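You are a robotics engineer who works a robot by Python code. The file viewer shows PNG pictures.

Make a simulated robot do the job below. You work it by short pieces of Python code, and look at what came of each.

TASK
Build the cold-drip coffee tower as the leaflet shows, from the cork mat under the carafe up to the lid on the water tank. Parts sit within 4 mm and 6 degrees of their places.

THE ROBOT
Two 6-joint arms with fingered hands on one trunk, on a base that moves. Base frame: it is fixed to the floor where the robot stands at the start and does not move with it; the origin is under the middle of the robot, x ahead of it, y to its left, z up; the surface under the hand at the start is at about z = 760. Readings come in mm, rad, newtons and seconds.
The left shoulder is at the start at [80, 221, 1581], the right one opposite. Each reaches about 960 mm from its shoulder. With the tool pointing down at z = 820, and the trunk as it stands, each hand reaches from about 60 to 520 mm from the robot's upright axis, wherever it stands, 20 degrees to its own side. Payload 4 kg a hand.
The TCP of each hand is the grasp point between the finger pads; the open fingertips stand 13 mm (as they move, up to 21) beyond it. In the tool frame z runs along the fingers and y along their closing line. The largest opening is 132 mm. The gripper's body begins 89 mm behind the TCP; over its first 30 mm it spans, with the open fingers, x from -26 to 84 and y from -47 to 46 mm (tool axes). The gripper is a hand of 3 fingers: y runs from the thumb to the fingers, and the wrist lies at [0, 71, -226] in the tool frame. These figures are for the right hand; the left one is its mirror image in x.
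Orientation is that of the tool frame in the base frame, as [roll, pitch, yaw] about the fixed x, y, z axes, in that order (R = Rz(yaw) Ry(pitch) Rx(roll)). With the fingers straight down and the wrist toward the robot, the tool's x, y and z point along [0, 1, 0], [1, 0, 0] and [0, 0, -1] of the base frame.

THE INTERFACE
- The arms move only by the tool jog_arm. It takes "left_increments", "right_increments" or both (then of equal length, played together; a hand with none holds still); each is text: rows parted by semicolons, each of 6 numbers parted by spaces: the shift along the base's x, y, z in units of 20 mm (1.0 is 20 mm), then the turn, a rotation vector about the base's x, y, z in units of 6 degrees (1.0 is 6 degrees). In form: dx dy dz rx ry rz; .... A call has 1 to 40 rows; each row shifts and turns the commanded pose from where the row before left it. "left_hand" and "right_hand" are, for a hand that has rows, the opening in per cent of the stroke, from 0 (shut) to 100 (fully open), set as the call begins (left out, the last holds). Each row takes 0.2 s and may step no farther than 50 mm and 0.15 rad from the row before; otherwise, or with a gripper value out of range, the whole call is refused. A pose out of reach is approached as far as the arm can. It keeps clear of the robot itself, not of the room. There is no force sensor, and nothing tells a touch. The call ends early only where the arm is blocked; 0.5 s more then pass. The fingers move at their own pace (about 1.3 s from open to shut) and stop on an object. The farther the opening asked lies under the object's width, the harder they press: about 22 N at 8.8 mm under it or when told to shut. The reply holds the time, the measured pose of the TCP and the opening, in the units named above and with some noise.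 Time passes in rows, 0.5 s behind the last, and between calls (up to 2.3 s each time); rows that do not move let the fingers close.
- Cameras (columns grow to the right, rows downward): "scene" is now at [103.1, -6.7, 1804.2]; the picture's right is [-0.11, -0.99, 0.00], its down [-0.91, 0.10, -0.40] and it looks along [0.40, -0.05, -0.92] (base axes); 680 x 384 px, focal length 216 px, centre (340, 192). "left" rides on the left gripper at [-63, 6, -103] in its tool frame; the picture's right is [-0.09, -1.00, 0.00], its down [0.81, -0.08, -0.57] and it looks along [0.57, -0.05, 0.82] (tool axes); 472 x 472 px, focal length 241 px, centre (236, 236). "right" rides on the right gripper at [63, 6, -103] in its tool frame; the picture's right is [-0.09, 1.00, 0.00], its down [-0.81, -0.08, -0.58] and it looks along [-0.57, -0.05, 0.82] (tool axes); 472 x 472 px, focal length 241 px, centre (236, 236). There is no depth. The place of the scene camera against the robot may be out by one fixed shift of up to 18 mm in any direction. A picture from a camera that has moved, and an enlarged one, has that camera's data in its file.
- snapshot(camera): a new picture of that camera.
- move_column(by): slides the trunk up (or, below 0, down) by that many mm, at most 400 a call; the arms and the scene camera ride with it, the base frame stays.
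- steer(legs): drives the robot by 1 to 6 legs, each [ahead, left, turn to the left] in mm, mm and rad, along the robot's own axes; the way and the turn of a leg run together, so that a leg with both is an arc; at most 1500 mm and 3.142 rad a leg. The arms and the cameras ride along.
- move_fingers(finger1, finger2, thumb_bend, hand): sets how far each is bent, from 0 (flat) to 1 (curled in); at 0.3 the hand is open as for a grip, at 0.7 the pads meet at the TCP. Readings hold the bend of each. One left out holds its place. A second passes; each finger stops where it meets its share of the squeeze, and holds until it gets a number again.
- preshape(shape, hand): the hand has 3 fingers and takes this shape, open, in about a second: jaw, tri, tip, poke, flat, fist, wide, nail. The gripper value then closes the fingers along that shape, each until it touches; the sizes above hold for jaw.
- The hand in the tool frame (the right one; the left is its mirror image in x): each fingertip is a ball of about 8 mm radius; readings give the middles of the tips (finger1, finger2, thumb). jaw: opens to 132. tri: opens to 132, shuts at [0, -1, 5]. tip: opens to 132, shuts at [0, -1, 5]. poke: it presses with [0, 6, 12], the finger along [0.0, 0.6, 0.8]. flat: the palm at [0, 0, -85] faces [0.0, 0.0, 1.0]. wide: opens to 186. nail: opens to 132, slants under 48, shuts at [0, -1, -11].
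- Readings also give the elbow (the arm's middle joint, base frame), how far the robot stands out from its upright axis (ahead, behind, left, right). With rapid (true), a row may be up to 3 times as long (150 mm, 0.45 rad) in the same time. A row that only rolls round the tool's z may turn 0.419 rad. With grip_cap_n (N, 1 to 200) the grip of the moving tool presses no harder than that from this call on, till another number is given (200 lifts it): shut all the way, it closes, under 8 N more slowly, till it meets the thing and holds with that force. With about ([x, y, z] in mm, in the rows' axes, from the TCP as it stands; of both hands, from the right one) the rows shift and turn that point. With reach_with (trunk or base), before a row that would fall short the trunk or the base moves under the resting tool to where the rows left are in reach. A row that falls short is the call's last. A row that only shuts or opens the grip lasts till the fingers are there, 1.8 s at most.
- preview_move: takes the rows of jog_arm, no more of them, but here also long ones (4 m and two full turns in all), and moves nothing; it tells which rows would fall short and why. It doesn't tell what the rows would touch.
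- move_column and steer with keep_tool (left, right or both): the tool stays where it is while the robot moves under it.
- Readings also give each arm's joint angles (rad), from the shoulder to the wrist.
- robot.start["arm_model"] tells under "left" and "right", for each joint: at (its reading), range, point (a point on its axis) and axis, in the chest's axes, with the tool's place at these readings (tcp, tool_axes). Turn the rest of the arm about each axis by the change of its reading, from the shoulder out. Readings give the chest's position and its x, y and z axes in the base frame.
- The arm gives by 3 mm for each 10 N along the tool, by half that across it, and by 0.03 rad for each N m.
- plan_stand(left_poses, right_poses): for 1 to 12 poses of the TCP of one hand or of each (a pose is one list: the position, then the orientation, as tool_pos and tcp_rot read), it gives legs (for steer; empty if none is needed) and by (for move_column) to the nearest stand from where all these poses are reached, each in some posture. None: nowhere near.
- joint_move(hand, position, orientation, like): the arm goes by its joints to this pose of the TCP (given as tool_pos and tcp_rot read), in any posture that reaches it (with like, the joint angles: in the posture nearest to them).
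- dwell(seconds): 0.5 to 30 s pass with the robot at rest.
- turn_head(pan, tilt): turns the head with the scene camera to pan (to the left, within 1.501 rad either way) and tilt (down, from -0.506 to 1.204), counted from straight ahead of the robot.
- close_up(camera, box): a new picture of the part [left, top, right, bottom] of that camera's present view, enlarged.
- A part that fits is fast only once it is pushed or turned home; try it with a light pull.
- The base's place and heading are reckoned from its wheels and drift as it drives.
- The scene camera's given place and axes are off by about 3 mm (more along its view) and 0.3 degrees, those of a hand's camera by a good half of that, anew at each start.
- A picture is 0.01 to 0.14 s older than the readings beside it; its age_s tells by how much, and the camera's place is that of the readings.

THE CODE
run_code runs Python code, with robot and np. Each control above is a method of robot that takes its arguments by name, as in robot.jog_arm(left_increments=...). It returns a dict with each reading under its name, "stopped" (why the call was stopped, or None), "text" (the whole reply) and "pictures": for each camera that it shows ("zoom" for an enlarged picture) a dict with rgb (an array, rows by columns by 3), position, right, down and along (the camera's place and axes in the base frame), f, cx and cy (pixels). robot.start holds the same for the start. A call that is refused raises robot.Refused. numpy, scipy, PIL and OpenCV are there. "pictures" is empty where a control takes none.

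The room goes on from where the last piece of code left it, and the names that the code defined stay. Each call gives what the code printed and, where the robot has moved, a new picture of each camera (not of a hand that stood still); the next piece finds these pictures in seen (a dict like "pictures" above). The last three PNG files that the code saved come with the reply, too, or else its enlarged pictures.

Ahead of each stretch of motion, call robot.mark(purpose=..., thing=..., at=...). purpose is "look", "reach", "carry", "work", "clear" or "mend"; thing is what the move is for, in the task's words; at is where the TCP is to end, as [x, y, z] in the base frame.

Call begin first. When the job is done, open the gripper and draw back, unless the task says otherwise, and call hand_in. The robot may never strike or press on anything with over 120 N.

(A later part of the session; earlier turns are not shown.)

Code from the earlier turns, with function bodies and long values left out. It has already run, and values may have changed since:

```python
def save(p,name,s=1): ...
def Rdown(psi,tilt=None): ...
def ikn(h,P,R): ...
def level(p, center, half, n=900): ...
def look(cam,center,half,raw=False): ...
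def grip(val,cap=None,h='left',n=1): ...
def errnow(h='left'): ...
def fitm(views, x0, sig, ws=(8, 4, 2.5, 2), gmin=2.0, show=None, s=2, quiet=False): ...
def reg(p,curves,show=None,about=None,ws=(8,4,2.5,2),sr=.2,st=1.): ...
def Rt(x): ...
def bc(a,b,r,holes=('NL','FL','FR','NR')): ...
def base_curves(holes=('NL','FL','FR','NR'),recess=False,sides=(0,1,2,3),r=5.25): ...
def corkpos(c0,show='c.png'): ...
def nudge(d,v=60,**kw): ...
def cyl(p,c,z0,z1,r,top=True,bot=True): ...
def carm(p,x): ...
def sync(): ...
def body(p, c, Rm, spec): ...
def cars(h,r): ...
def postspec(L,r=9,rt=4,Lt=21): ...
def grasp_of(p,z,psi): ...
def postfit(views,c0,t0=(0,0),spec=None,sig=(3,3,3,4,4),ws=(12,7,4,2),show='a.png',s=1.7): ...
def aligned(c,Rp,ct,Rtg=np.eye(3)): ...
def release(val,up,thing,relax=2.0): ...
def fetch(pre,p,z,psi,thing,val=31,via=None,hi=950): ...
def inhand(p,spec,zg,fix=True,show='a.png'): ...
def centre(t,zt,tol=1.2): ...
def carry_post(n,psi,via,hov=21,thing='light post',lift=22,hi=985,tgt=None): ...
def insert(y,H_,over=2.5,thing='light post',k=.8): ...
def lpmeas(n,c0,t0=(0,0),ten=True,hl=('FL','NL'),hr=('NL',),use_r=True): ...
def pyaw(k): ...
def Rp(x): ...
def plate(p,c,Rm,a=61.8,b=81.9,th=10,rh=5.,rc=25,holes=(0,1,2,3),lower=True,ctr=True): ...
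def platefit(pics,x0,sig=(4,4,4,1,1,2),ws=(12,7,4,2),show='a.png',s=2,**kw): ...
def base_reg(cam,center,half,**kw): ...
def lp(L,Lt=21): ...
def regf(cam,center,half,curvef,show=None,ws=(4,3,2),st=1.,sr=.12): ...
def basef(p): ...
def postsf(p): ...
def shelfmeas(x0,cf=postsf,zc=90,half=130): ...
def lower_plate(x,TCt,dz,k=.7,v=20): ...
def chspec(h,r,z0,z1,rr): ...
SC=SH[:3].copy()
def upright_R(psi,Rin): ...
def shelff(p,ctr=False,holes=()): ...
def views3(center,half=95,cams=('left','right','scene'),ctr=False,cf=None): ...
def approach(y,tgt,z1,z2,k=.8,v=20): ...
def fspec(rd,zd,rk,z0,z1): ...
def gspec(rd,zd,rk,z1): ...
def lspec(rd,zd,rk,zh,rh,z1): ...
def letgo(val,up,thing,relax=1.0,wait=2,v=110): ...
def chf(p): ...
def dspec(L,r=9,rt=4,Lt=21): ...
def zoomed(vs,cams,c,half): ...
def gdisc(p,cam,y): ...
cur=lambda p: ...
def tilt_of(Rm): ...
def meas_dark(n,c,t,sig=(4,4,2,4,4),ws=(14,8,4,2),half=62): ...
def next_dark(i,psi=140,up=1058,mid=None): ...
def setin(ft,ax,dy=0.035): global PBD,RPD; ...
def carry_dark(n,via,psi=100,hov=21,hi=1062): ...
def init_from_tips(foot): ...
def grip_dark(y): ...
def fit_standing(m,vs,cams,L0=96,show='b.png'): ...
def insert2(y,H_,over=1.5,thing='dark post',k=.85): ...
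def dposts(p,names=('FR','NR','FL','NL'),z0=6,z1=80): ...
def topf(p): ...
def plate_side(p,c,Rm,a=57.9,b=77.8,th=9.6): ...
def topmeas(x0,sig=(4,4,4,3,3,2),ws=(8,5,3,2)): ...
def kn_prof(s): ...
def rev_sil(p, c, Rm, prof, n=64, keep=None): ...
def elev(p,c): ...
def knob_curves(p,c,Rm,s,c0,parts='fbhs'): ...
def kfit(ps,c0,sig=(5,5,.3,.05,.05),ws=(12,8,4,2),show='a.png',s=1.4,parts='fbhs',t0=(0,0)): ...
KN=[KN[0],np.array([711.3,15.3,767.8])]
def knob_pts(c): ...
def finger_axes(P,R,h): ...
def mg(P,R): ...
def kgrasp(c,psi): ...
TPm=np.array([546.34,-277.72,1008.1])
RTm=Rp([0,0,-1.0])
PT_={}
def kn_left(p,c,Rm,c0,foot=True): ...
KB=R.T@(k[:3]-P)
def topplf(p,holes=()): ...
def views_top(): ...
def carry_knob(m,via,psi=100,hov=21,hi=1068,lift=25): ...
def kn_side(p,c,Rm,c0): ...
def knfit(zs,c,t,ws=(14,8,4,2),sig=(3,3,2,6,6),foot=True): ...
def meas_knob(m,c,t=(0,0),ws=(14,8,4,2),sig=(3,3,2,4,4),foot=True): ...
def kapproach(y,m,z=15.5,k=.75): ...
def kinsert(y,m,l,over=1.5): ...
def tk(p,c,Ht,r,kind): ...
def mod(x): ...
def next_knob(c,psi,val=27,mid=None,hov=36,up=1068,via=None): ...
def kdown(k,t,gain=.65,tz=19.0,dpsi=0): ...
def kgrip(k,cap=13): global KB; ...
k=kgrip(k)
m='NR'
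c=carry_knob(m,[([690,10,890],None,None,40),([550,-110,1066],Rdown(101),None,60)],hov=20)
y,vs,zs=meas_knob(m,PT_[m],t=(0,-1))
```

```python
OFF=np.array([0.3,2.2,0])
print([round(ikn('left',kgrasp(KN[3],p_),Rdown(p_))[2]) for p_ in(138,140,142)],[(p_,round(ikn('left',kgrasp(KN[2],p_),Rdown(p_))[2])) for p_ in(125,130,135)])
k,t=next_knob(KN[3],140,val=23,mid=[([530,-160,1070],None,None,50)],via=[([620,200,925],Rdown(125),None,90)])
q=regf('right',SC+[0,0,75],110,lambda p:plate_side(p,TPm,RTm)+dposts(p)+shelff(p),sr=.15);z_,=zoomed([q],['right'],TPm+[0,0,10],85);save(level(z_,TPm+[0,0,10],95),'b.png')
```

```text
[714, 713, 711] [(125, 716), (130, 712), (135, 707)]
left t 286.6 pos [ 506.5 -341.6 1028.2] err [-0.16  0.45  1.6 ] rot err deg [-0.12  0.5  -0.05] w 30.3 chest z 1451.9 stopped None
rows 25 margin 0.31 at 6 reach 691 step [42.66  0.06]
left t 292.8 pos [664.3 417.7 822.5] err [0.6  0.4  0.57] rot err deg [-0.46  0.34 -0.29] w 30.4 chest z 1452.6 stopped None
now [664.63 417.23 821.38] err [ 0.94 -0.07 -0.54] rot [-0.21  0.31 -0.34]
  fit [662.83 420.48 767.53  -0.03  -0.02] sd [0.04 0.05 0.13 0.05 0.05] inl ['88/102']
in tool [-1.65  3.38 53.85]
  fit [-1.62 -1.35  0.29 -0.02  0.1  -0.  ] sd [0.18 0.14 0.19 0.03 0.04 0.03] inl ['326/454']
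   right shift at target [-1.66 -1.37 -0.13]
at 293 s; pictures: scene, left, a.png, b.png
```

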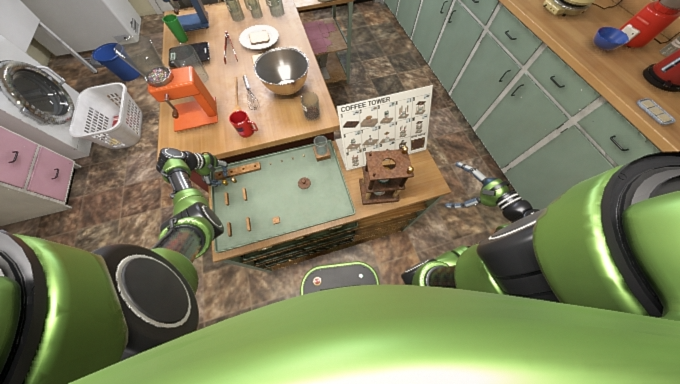

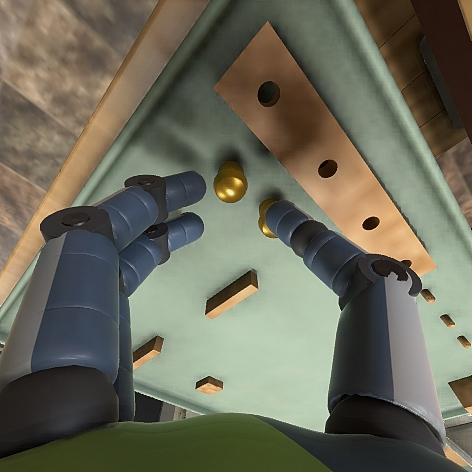

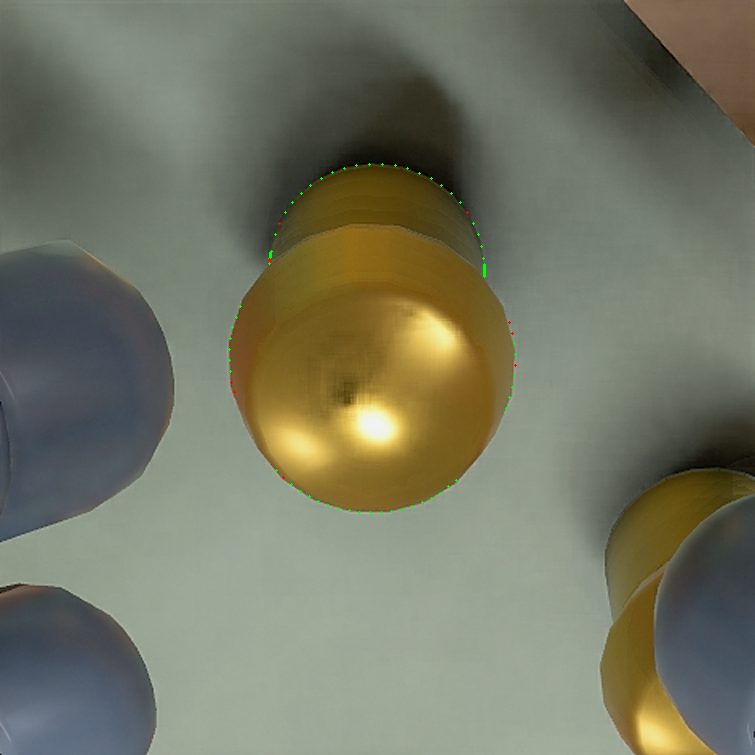

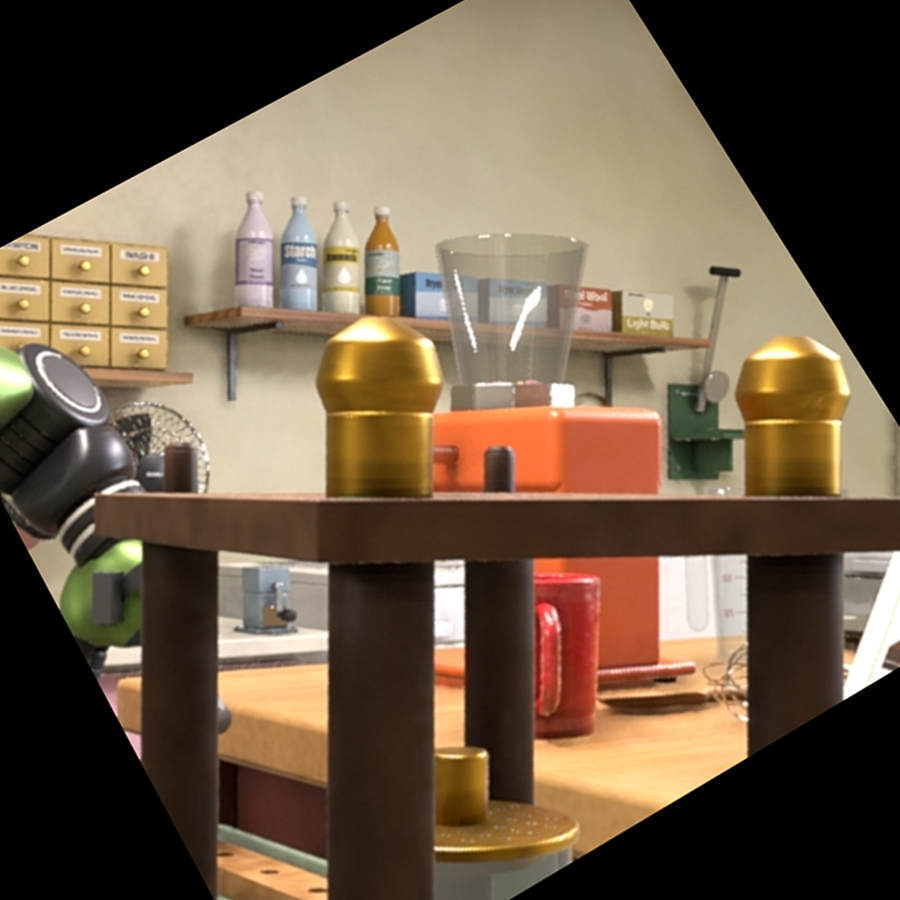

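```python
k,t=kdown(k,t,gain=.7,tz=19.2)
```

```text
rows 5 margin 0.5 at 4 reach 712 step [9.15 0.  ]
left t 294.1 pos [663.9 420.6 786.1] err [-0.13  1.99 -0.12] rot err deg [0.02 0.47 0.17] w 30.4 chest z 1452.6 stopped None
now [664.57 419.65 785.05] err [ 0.54  1.04 -1.17] rot [0.11 0.39 0.2 ]
  fit [663.63 421.15 767.32  -0.03  -0.  ] sd [0.04 0.05 0.11 0.05 0.05] inl ['92/102']
in tool [-0.6   1.57 17.74]
at 294 s; pictures: scene, left, a.png
```

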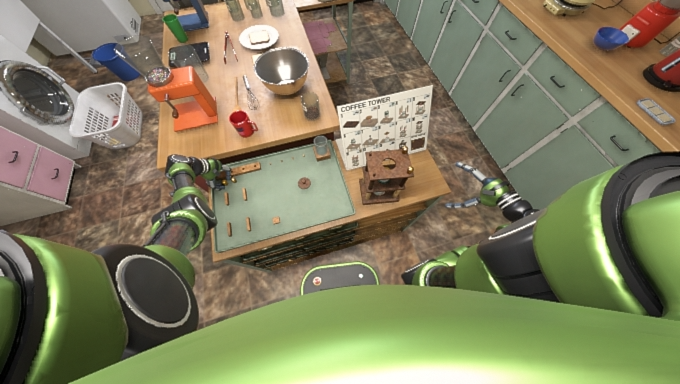

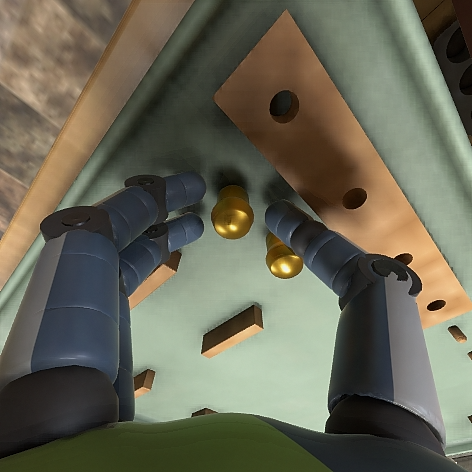

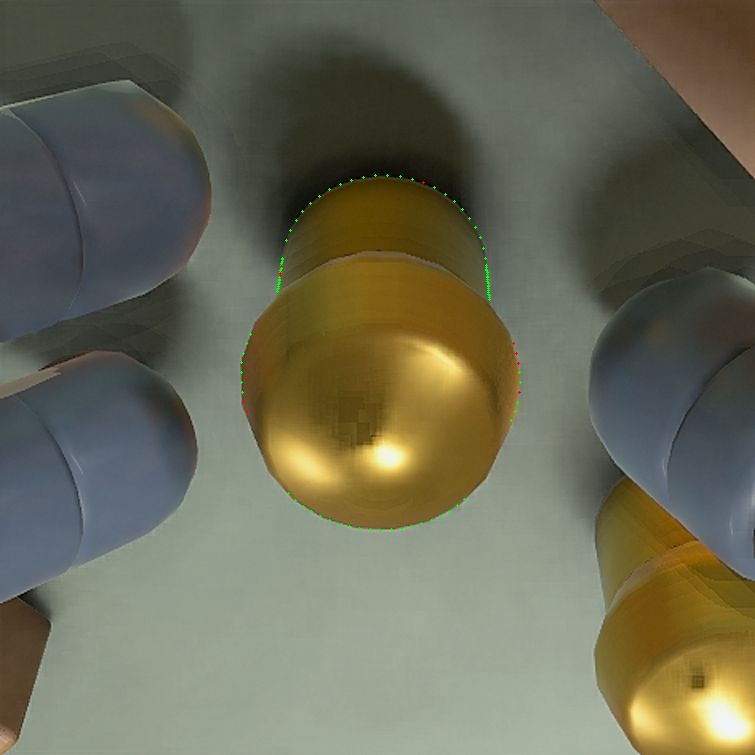

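```python
k=kgrip(k)
m='FL';c=carry_knob(m,[([630,200,935],Rdown(125),None,90),([597,-110,1064],Rdown(103),None,50)],hov=20,hi=1064,lift=40)
y,vs,zs=meas_knob(m,c)
```

```text
left t 295.9 pos [663.9 420.5 786.2] err [-0.13  1.89 -0.02] rot err deg [0.02 0.47 0.17] w 12.2 chest z 1452.6 stopped None
tips [[-12.0, 11.3, 4.7], [12.0, 11.2, 4.7], [0.1, -12.8, 2.5]] [0.68, 0.68, 0.66]
now [664.51 419.48 785.02] err [ 0.48  0.87 -1.19] rot [0.12 0.37 0.2 ]
  fit [662.84 420.71 767.84  -1.91  -3.11] sd [0.06 0.11 0.25 0.31 0.24] inl ['50/68']
tips c [-0.03  2.95  4.  ] in tool [ 0.08  1.96 17.2 ] [ 0.01  0.07 -1.  ]
rows 21 margin 0.32 at 15 reach 707 step [43.95  0.06]
left t 301.3 pos [ 588.2 -217.7 1044.3] err [-1.97  0.42 -0.3 ] rot err deg [-0.13  0.21 -0.11] w 12.3 chest z 1452.1 stopped None
now [ 589.29 -218.16 1045.82] err [-0.88 -0.04  1.22] rot [-0.13  0.17 -0.02]
  fit [-1.67 -0.74 -1.04  0.06  0.03  0.01] sd [0.21 0.32 0.36 0.1  0.09 0.07] inl ['99/160']
   left shift at target [-1.72 -0.6  -1.08]
  fit [ 0.07 -0.21 -0.12 -0.02  0.08 -0.03] sd [0.17 0.14 0.19 0.03 0.03 0.03] inl ['328/454']
   right shift at target [ 0.18 -0.3  -0.47]
  fit [-1.47  0.45  1.39 -0.02  0.01  0.02] sd [0.68 0.81 0.6  0.06 0.05 0.06] inl ['160/190']
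   scene shift at target [-1.49  0.43  1.39]
  fit [ 587.47 -216.63 1029.19   -2.74    1.17] sd [0.06 0.08 0.04 0.24 0.17] inl ['38/68', '89/128']
foot - pin [-2.28 -0.43 20.99] tilt [-2.74  1.17]
at 301 s; pictures: scene, left, c.png, a.png
```

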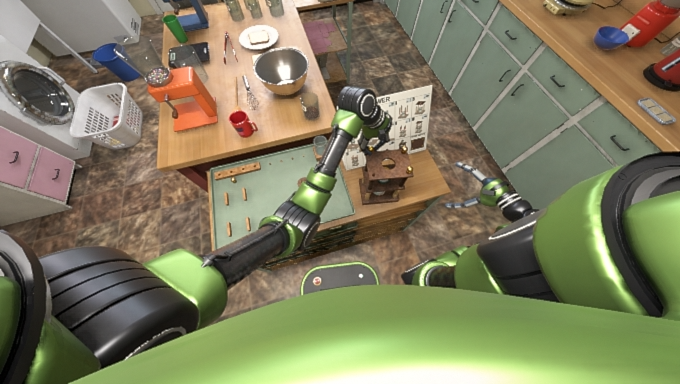

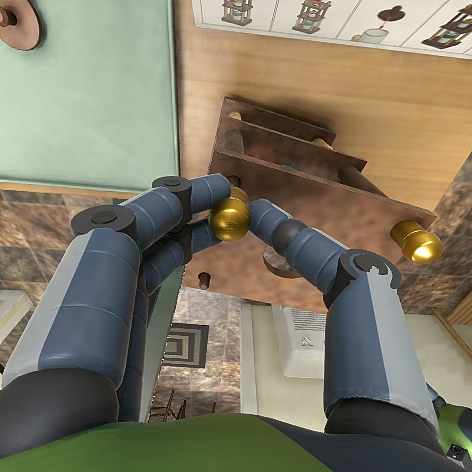

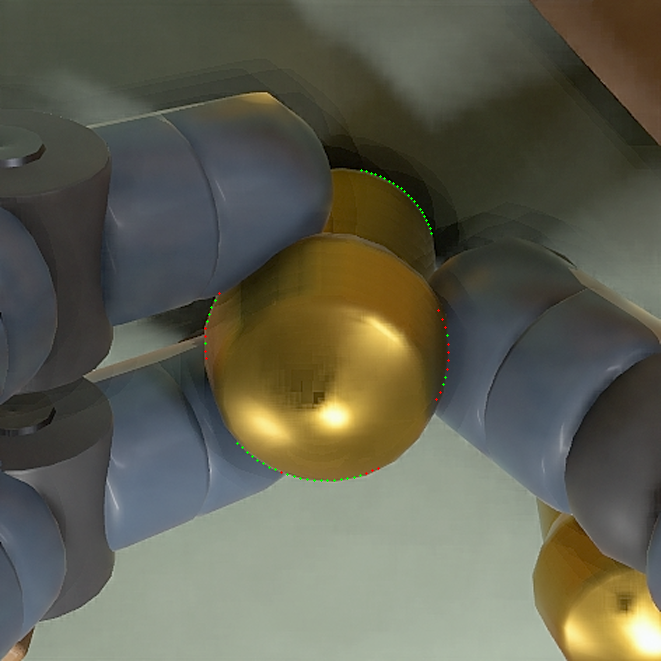

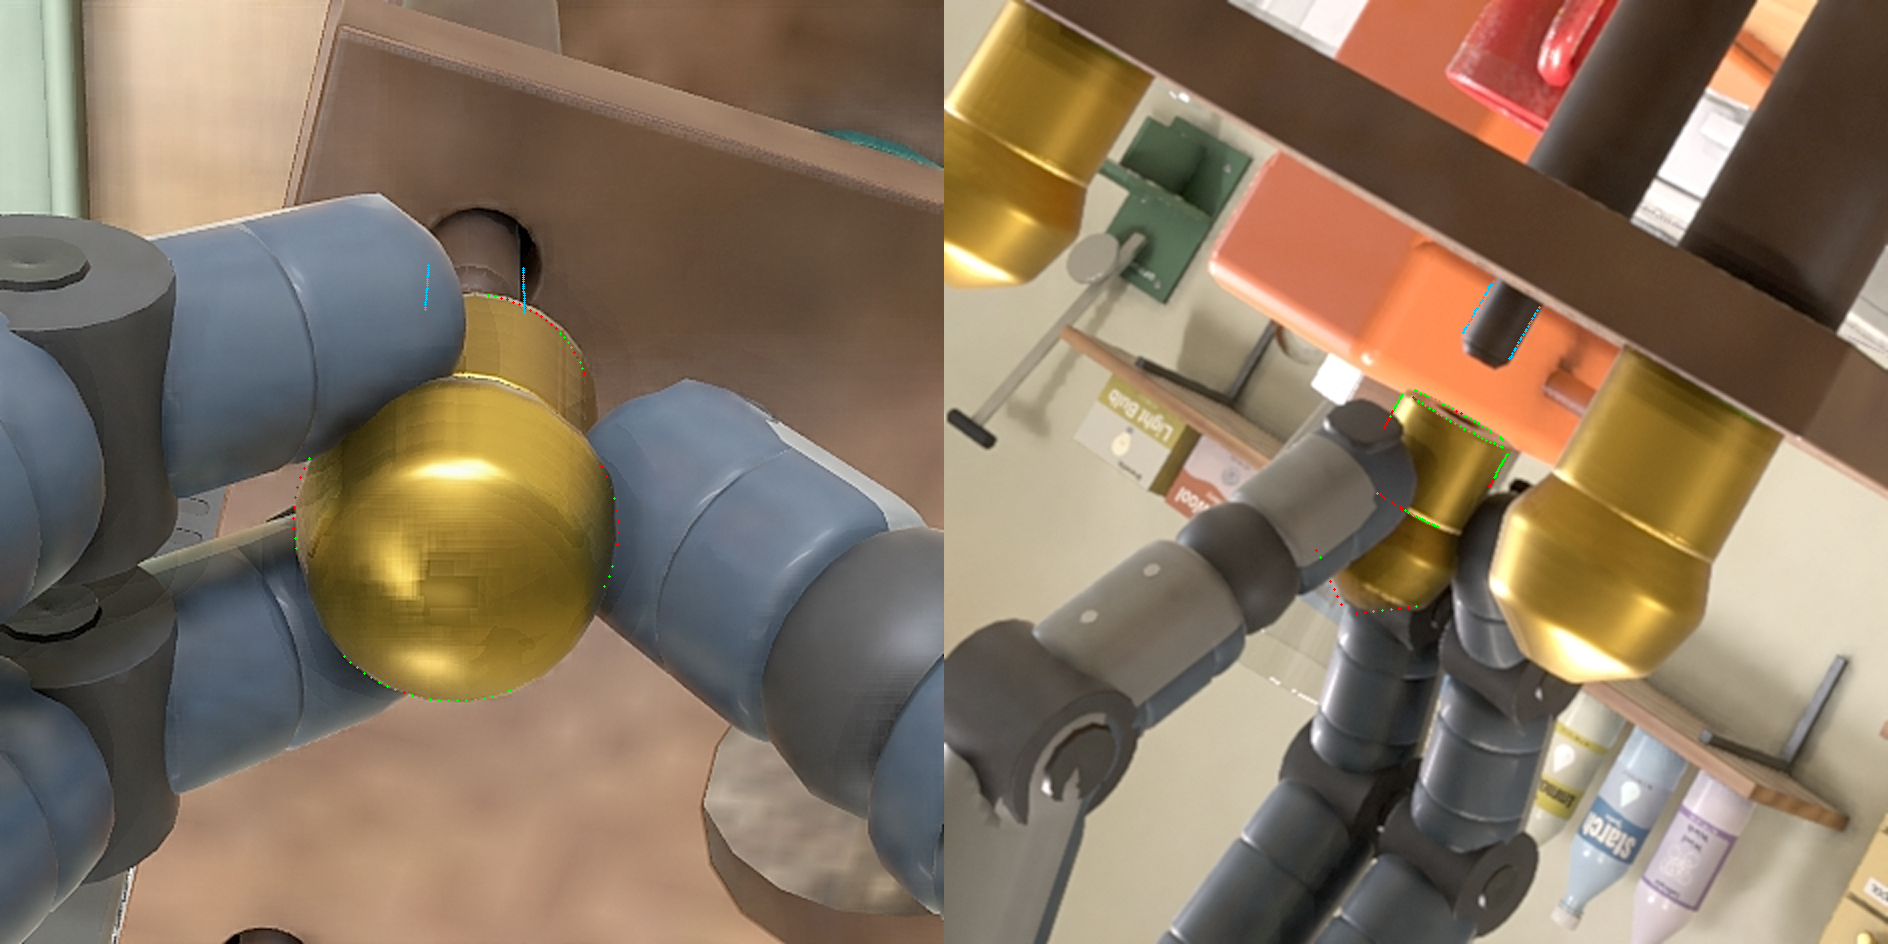

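```python
PT_['FL'][:2]=[589.55,-215.95]
kapproach(y,m,z=15.3,k=.7)
y,vs,zs=meas_knob(m,PT_[m]+[0,0,15.5],t=(-2,1))
```

```text
rows 2 margin 0.49 at 0 reach 567 step [3.01 0.  ]
left t 302.0 pos [ 590.7 -216.6 1039.1] err [-0.93  1.04  0.2 ] rot err deg [-0.13  0.21 -0.11] w 12.5 chest z 1452.1 stopped None
now [ 590.39 -217.49 1038.26] err [-1.24  0.15 -0.64] rot [-0.11  0.12  0.05]
  fit [-0.96 -0.39  1.08  0.    0.14  0.05] sd [0.21 0.33 0.36 0.1  0.09 0.08] inl ['95/160']
   left shift at target [-1.23 -0.47  1.34]
  fit [-0.03 -0.26 -0.19 -0.01  0.09 -0.04] sd [0.17 0.14 0.19 0.03 0.03 0.03] inl ['327/454']
   right shift at target [ 0.12 -0.37 -0.49]
  fit [-1.49  0.45  1.43 -0.01  0.01  0.02] sd [0.67 0.81 0.59 0.06 0.05 0.06] inl ['164/190']
   scene shift at target [-1.5   0.49  1.41]
  fit [ 589.49 -214.82 1023.79    0.98   -1.05] sd [0.06 0.09 0.03 0.25 0.18] inl ['43/68', '80/128']
foot - pin [-0.06  1.13 15.59] tilt [ 0.98 -1.05]
at 302 s; pictures: scene, left, a.png
```

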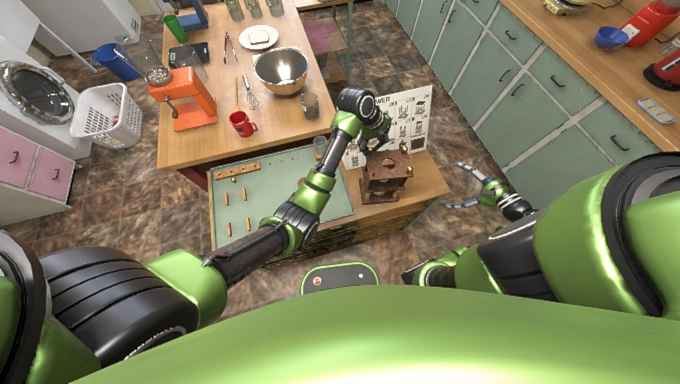

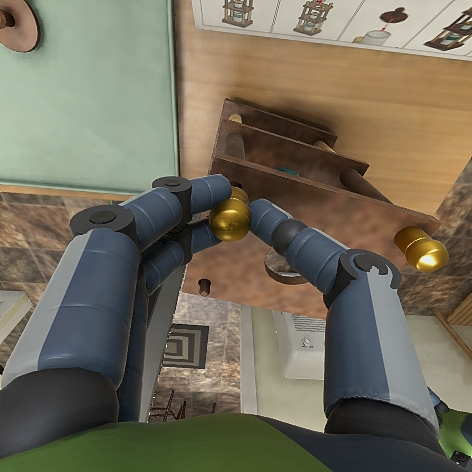

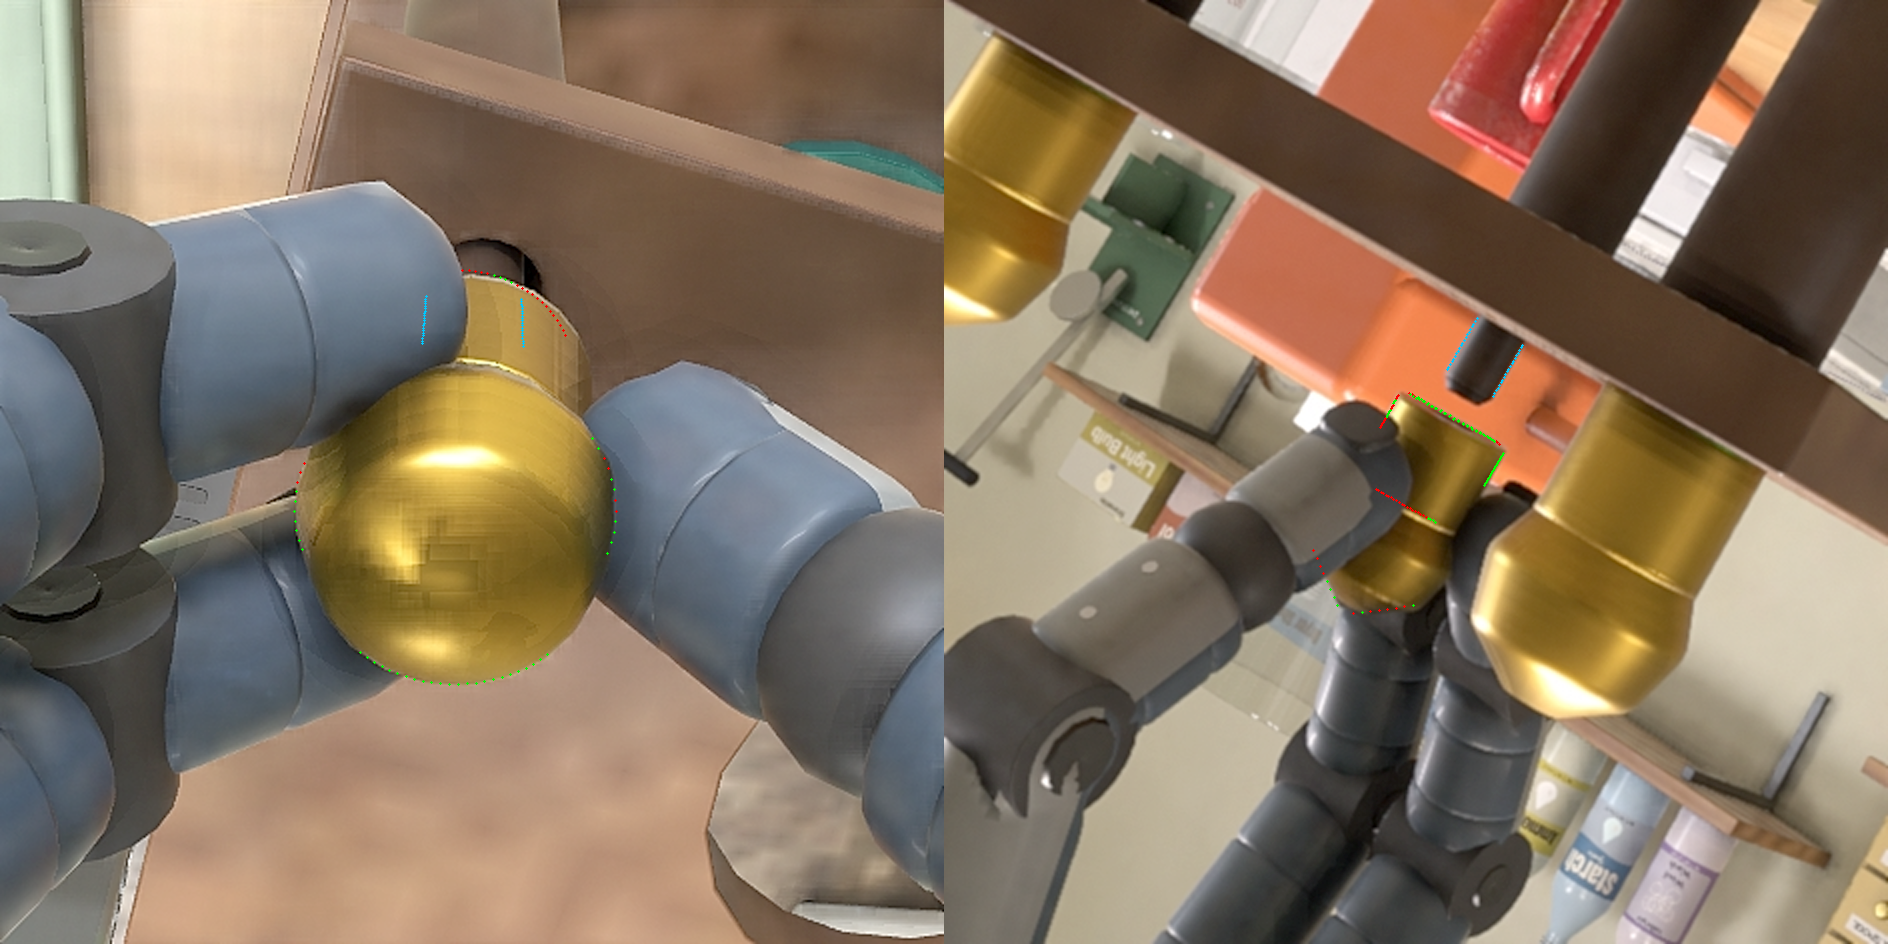

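```python
kinsert(y,m,[0.1,-0.4],over=0.3)
y,vs,zs=meas_knob(m,PT_[m],t=(0,0))
```

```text
rows 5 margin 0.5 at 0 reach 573 step [4.19 0.  ]
left t 303.4 pos [ 589.5 -217.7 1025.8] err [-2.23  0.34  2.78] rot err deg [-0.13  0.21 -0.11] w 12.5 chest z 1452.1 stopped None
now [ 590.43 -218.57 1023.96] err [-1.3  -0.53  0.94] rot [-0.09  0.22  0.07]
  fit [-0.78 -0.54  0.35  0.11  0.3   0.05] sd [0.21 0.35 0.37 0.1  0.1  0.09] inl ['97/160']
   left shift at target [-1.33 -0.39  0.74]
  fit [-0.23 -0.01 -0.1  -0.03  0.07 -0.09] sd [0.17 0.14 0.19 0.03 0.03 0.03] inl ['332/454']
   right shift at target [ 0.22 -0.26 -0.47]
  fit [-1.26  0.47  1.3  -0.02  0.01  0.01] sd [0.68 0.81 0.61 0.07 0.05 0.06] inl ['159/190']
   scene shift at target [-1.4   0.34  1.26]
  fit [ 589.14 -216.6  1008.73   -1.23   -0.42] sd [0.06 0.09 0.05 0.28 0.16] inl ['55/68', '71/104']
foot - pin [-0.41 -0.65  0.53] tilt [-1.23 -0.42]
at 303 s; pictures: scene, left, a.png
```

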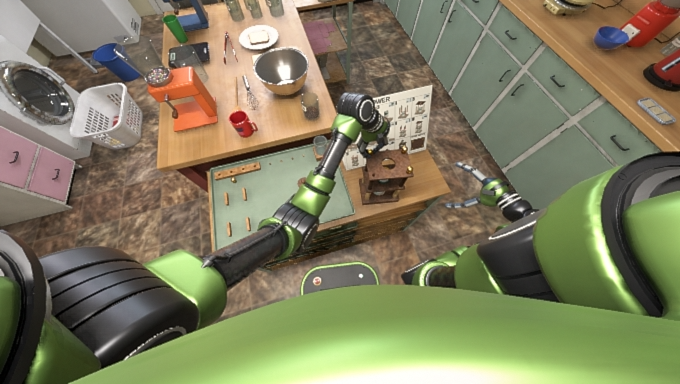

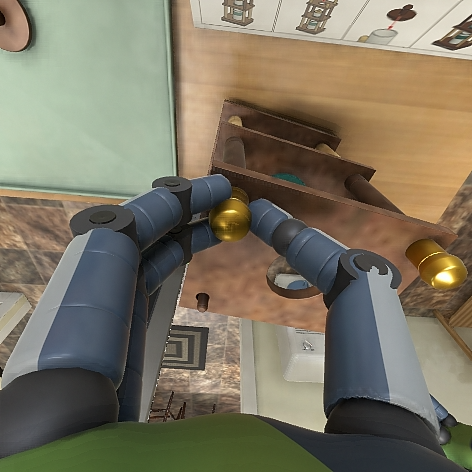

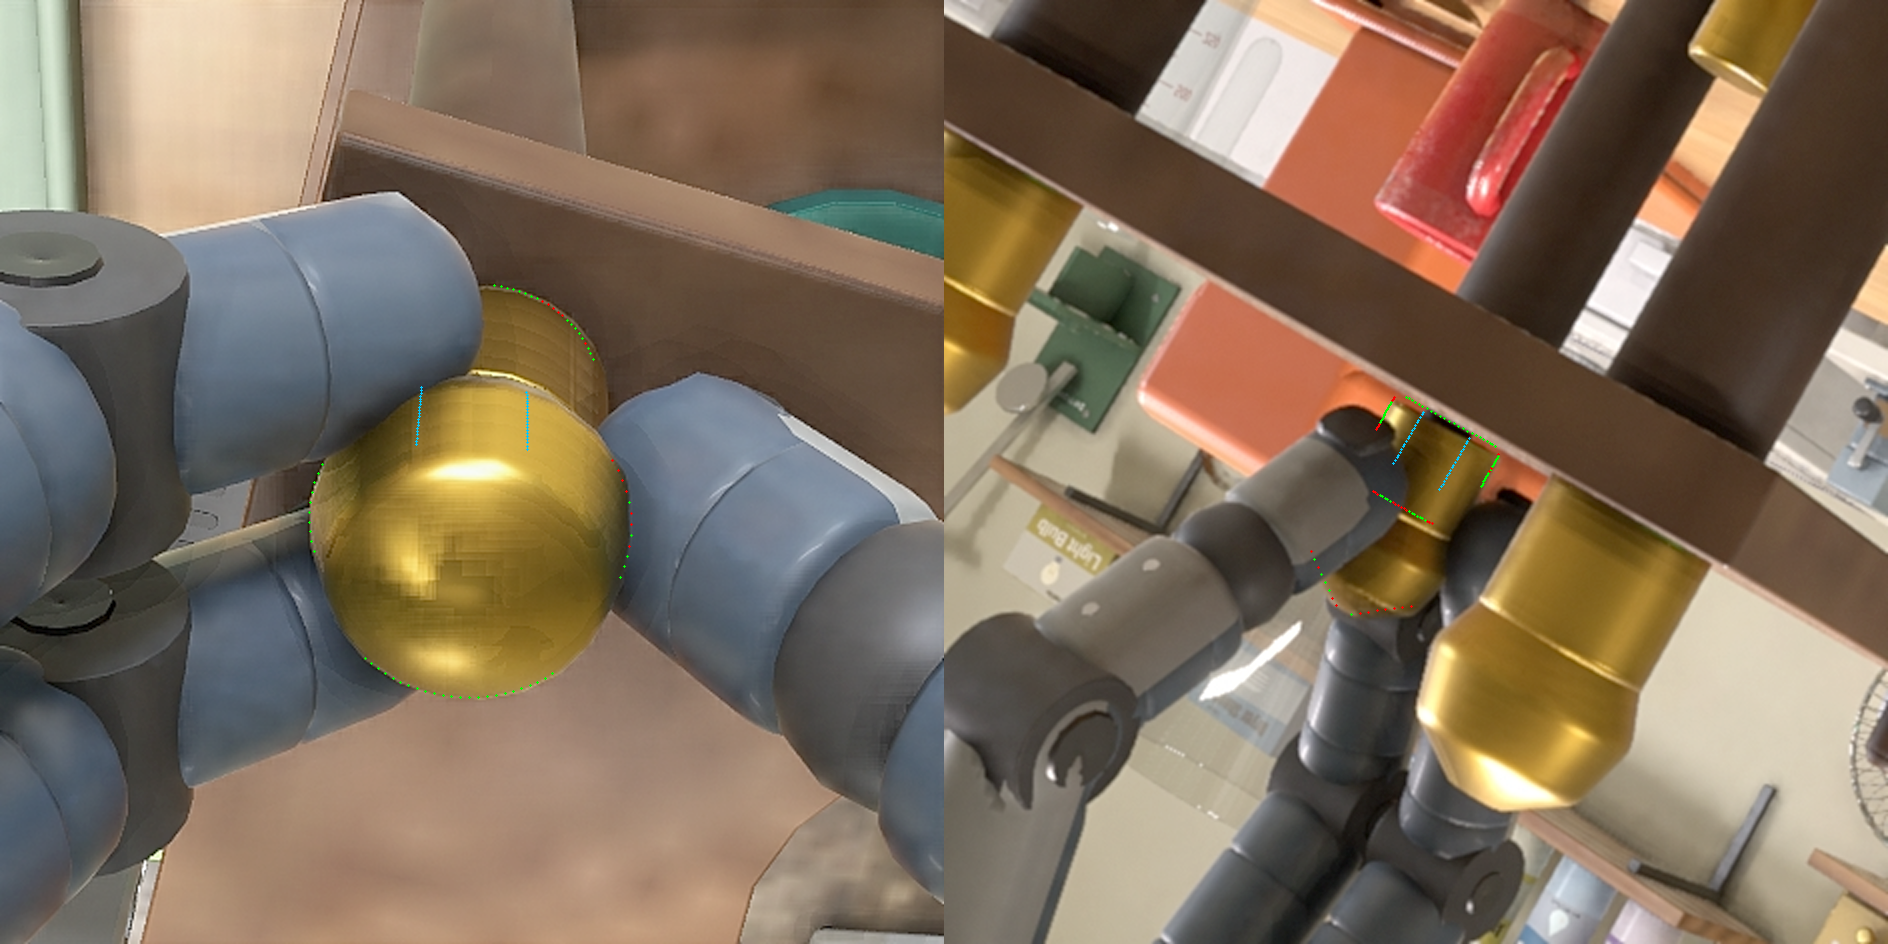

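```python
kc=kfit([look('scene',KN[2]+[0,0,15],50)],KN[2],ws=(8,4,2),show='c.png');print(kc[:3]-KN[2])
k,t=next_knob(kc[:3]+[1,1.8,0],132,val=23,mid=[([598,-120,1066],None,None,50)],via=[([630,190,925],Rdown(122),None,90)])
q=regf('right',SC+[0,0,75],110,lambda p:plate_side(p,TPm,RTm)+dposts(p)+shelff(p),sr=.15);z_,=zoomed([q],['right'],TPm+[0,0,10],85);save(level(z_,TPm+[0,0,10],95),'b.png')
```

```text
fit [670.47 379.62 767.68   0.    -0.  ] sd [0.2  0.18 0.3  0.05 0.05] inl ['102/102']
[-0.    0.02 -0.05]
left t 304.8 pos [ 589.5 -217.7 1026.1] err [-2.23  0.34  2.08] rot err deg [-0.13  0.21 -0.11] w 30.0 chest z 1452.1 stopped None
rows 21 margin 0.31 at 4 reach 689 step [42.98  0.05]
left t 310.2 pos [672.2 381.7 821.9] err [-0.97  1.72  0.02] rot err deg [-0.13  0.19 -0.2 ] w 30.0 chest z 1452.8 stopped None
now [672.48 379.68 822.29] err [-0.69 -0.3   0.41] rot [-0.04  0.08 -0.09]
  fit [671.45 380.93 768.13  -0.02  -0.03] sd [0.04 0.04 0.13 0.05 0.05] inl ['82/102']
in tool [-0.15  1.6  54.17]
  fit [-1.78 -0.02 -0.31  0.03  0.13 -0.18] sd [0.17 0.14 0.19 0.03 0.03 0.03] inl ['306/454']
   right shift at target [-0.85 -0.48 -0.47]
at 310 s; pictures: scene, left, c.png, a.png, b.png
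```

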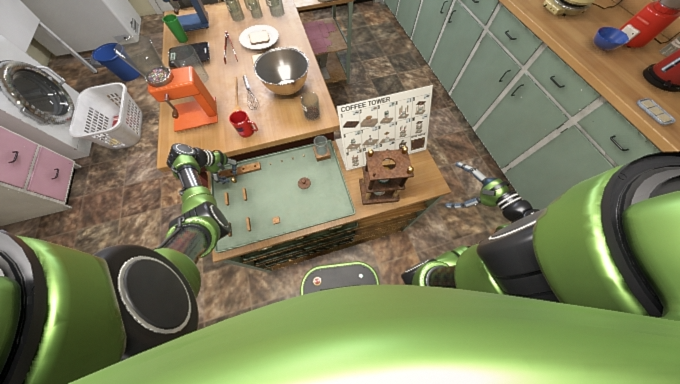

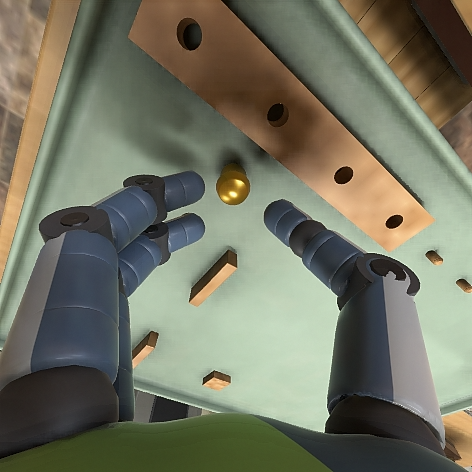

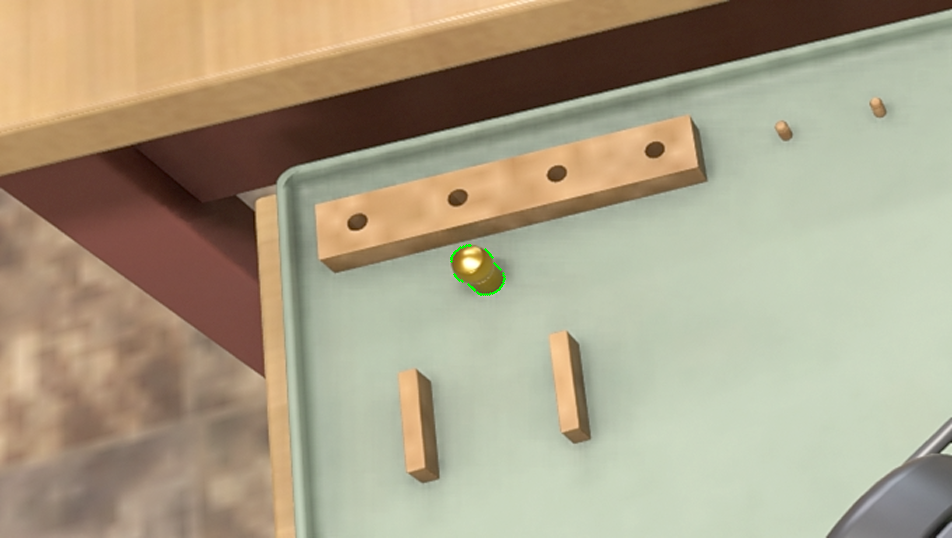

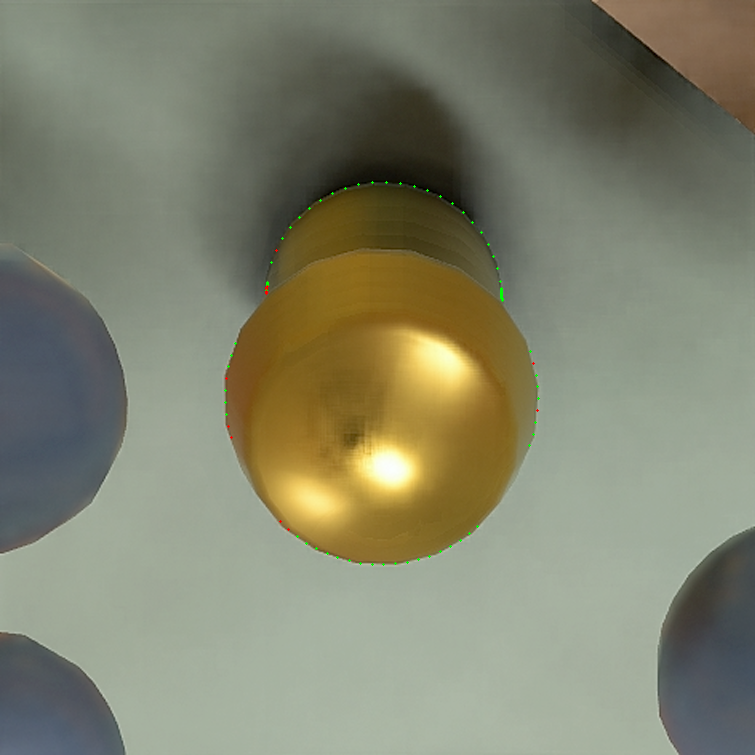

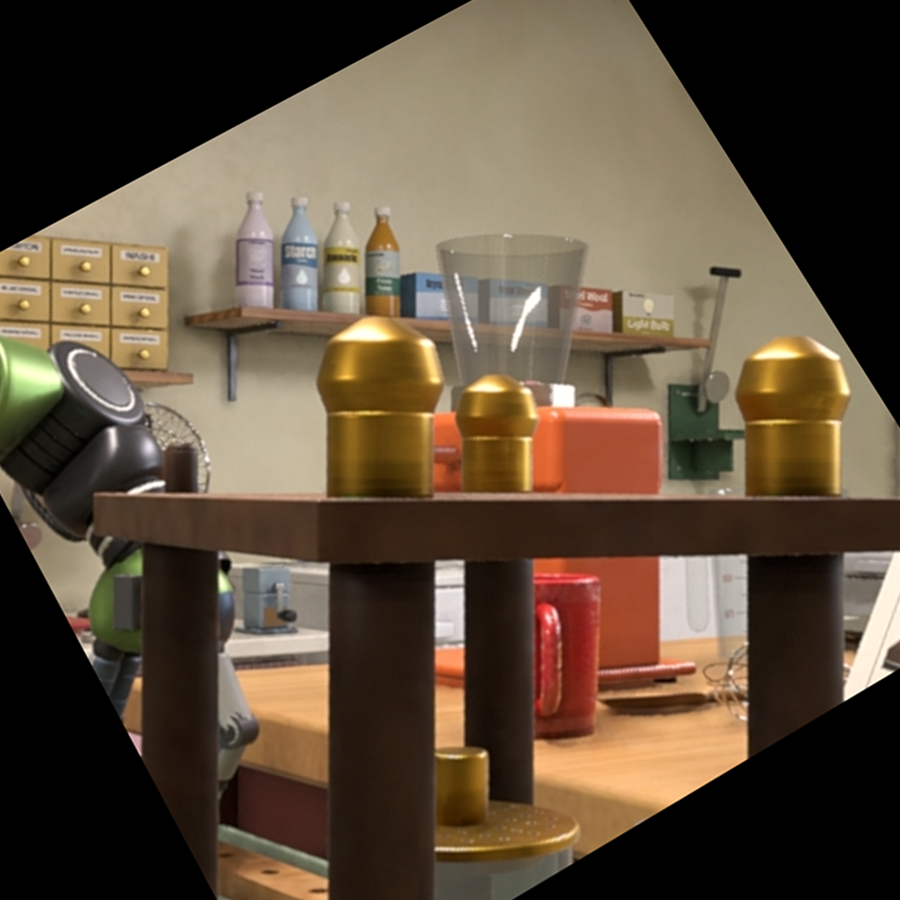

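```python
k,t=kdown(k,t,gain=.6,tz=19.5)
assert abs(t[0]-.3)<2.2 and abs(t[1]-2.4)<2.5 and 17<t[2]<21.3
k=kgrip(k)
m='NL';c=carry_knob(m,[([620,170,935],Rdown(120),None,90),([520,-110,1064],Rdown(103),None,50)],hov=20,hi=1064,lift=35)
y,vs,zs=meas_knob(m,c)
```

```text
rows 5 margin 0.55 at 4 reach 709 step [9.02 0.  ]
left t 311.7 pos [672.6 381.4 789.1] err [-1.14  1.7   2.36] rot err deg [-0.13  0.19 -0.2 ] w 30.0 chest z 1452.8 stopped None
now [673.3  380.79 788.87] err [-0.44  1.09  2.13] rot [ 0.03  0.13 -0.07]
  fit [672.04 381.97 768.37  -0.01  -0.02] sd [0.04 0.04 0.1  0.05 0.05] inl ['73/102']
in tool [ 0.12  1.69 20.51]
left t 313.0 pos [672.6 381.3 788.8] err [-1.14  1.6   2.06] rot err deg [-0.13  0.19 -0.2 ] w 12.4 chest z 1452.8 stopped None
tips [[-11.9, 12.7, 4.4], [12.4, 14.6, 4.5], [0.5, -13.6, 3.1]] [0.68, 0.66, 0.66]
now [673.36 380.69 788.49] err [-0.38  0.99  1.75] rot [ 0.02  0.15 -0.09]
  fit [671.48 382.09 768.5   -0.87  -5.26] sd [0.06 0.1  0.22 0.29 0.27] inl ['50/68']
tips c [0.87 3.68 4.  ] in tool [ 0.43  2.26 20.  ] [ 0.06  0.07 -1.  ]
rows 21 margin 0.28 at 15 reach 704 step [42.45  0.05]
left t 318.6 pos [ 507.1 -216.6 1048.3] err [0.35 1.17 0.9 ] rot err deg [0.12 0.49 0.17] w 11.3 chest z 1452.0 stopped None
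now [ 505.11 -216.65 1047.6 ] err [-1.64  1.12  0.2 ] rot [0.25 0.44 0.32]
  fit [-0.44 -0.23  0.91  0.   -0.    0.02] sd [0.38 0.29 0.26 0.11 0.13 0.1 ] inl ['94/160']
   left shift at target [-0.41 -0.23  0.91]
  fit [-0.78  0.51  0.22  0.03 -0.02  0.  ] sd [0.18 0.14 0.19 0.03 0.04 0.03] inl ['319/454']
   right shift at target [-0.78  0.53  0.44]
  fit [-0.63  0.18  0.04 -0.02  0.02 -0.03] sd [0.72 0.84 0.66 0.07 0.05 0.07] inl ['126/190']
   scene shift at target [-0.98 -0.26 -0.01]
  fit [ 504.55 -213.4  1029.19    1.38   -4.14] sd [0.05 0.08 0.04 0.24 0.17] inl ['42/68', '88/128']
foot - pin [-1.38  2.22 20.99] tilt [ 1.38 -4.14]
at 319 s; pictures: scene, left, c.png, a.png
```

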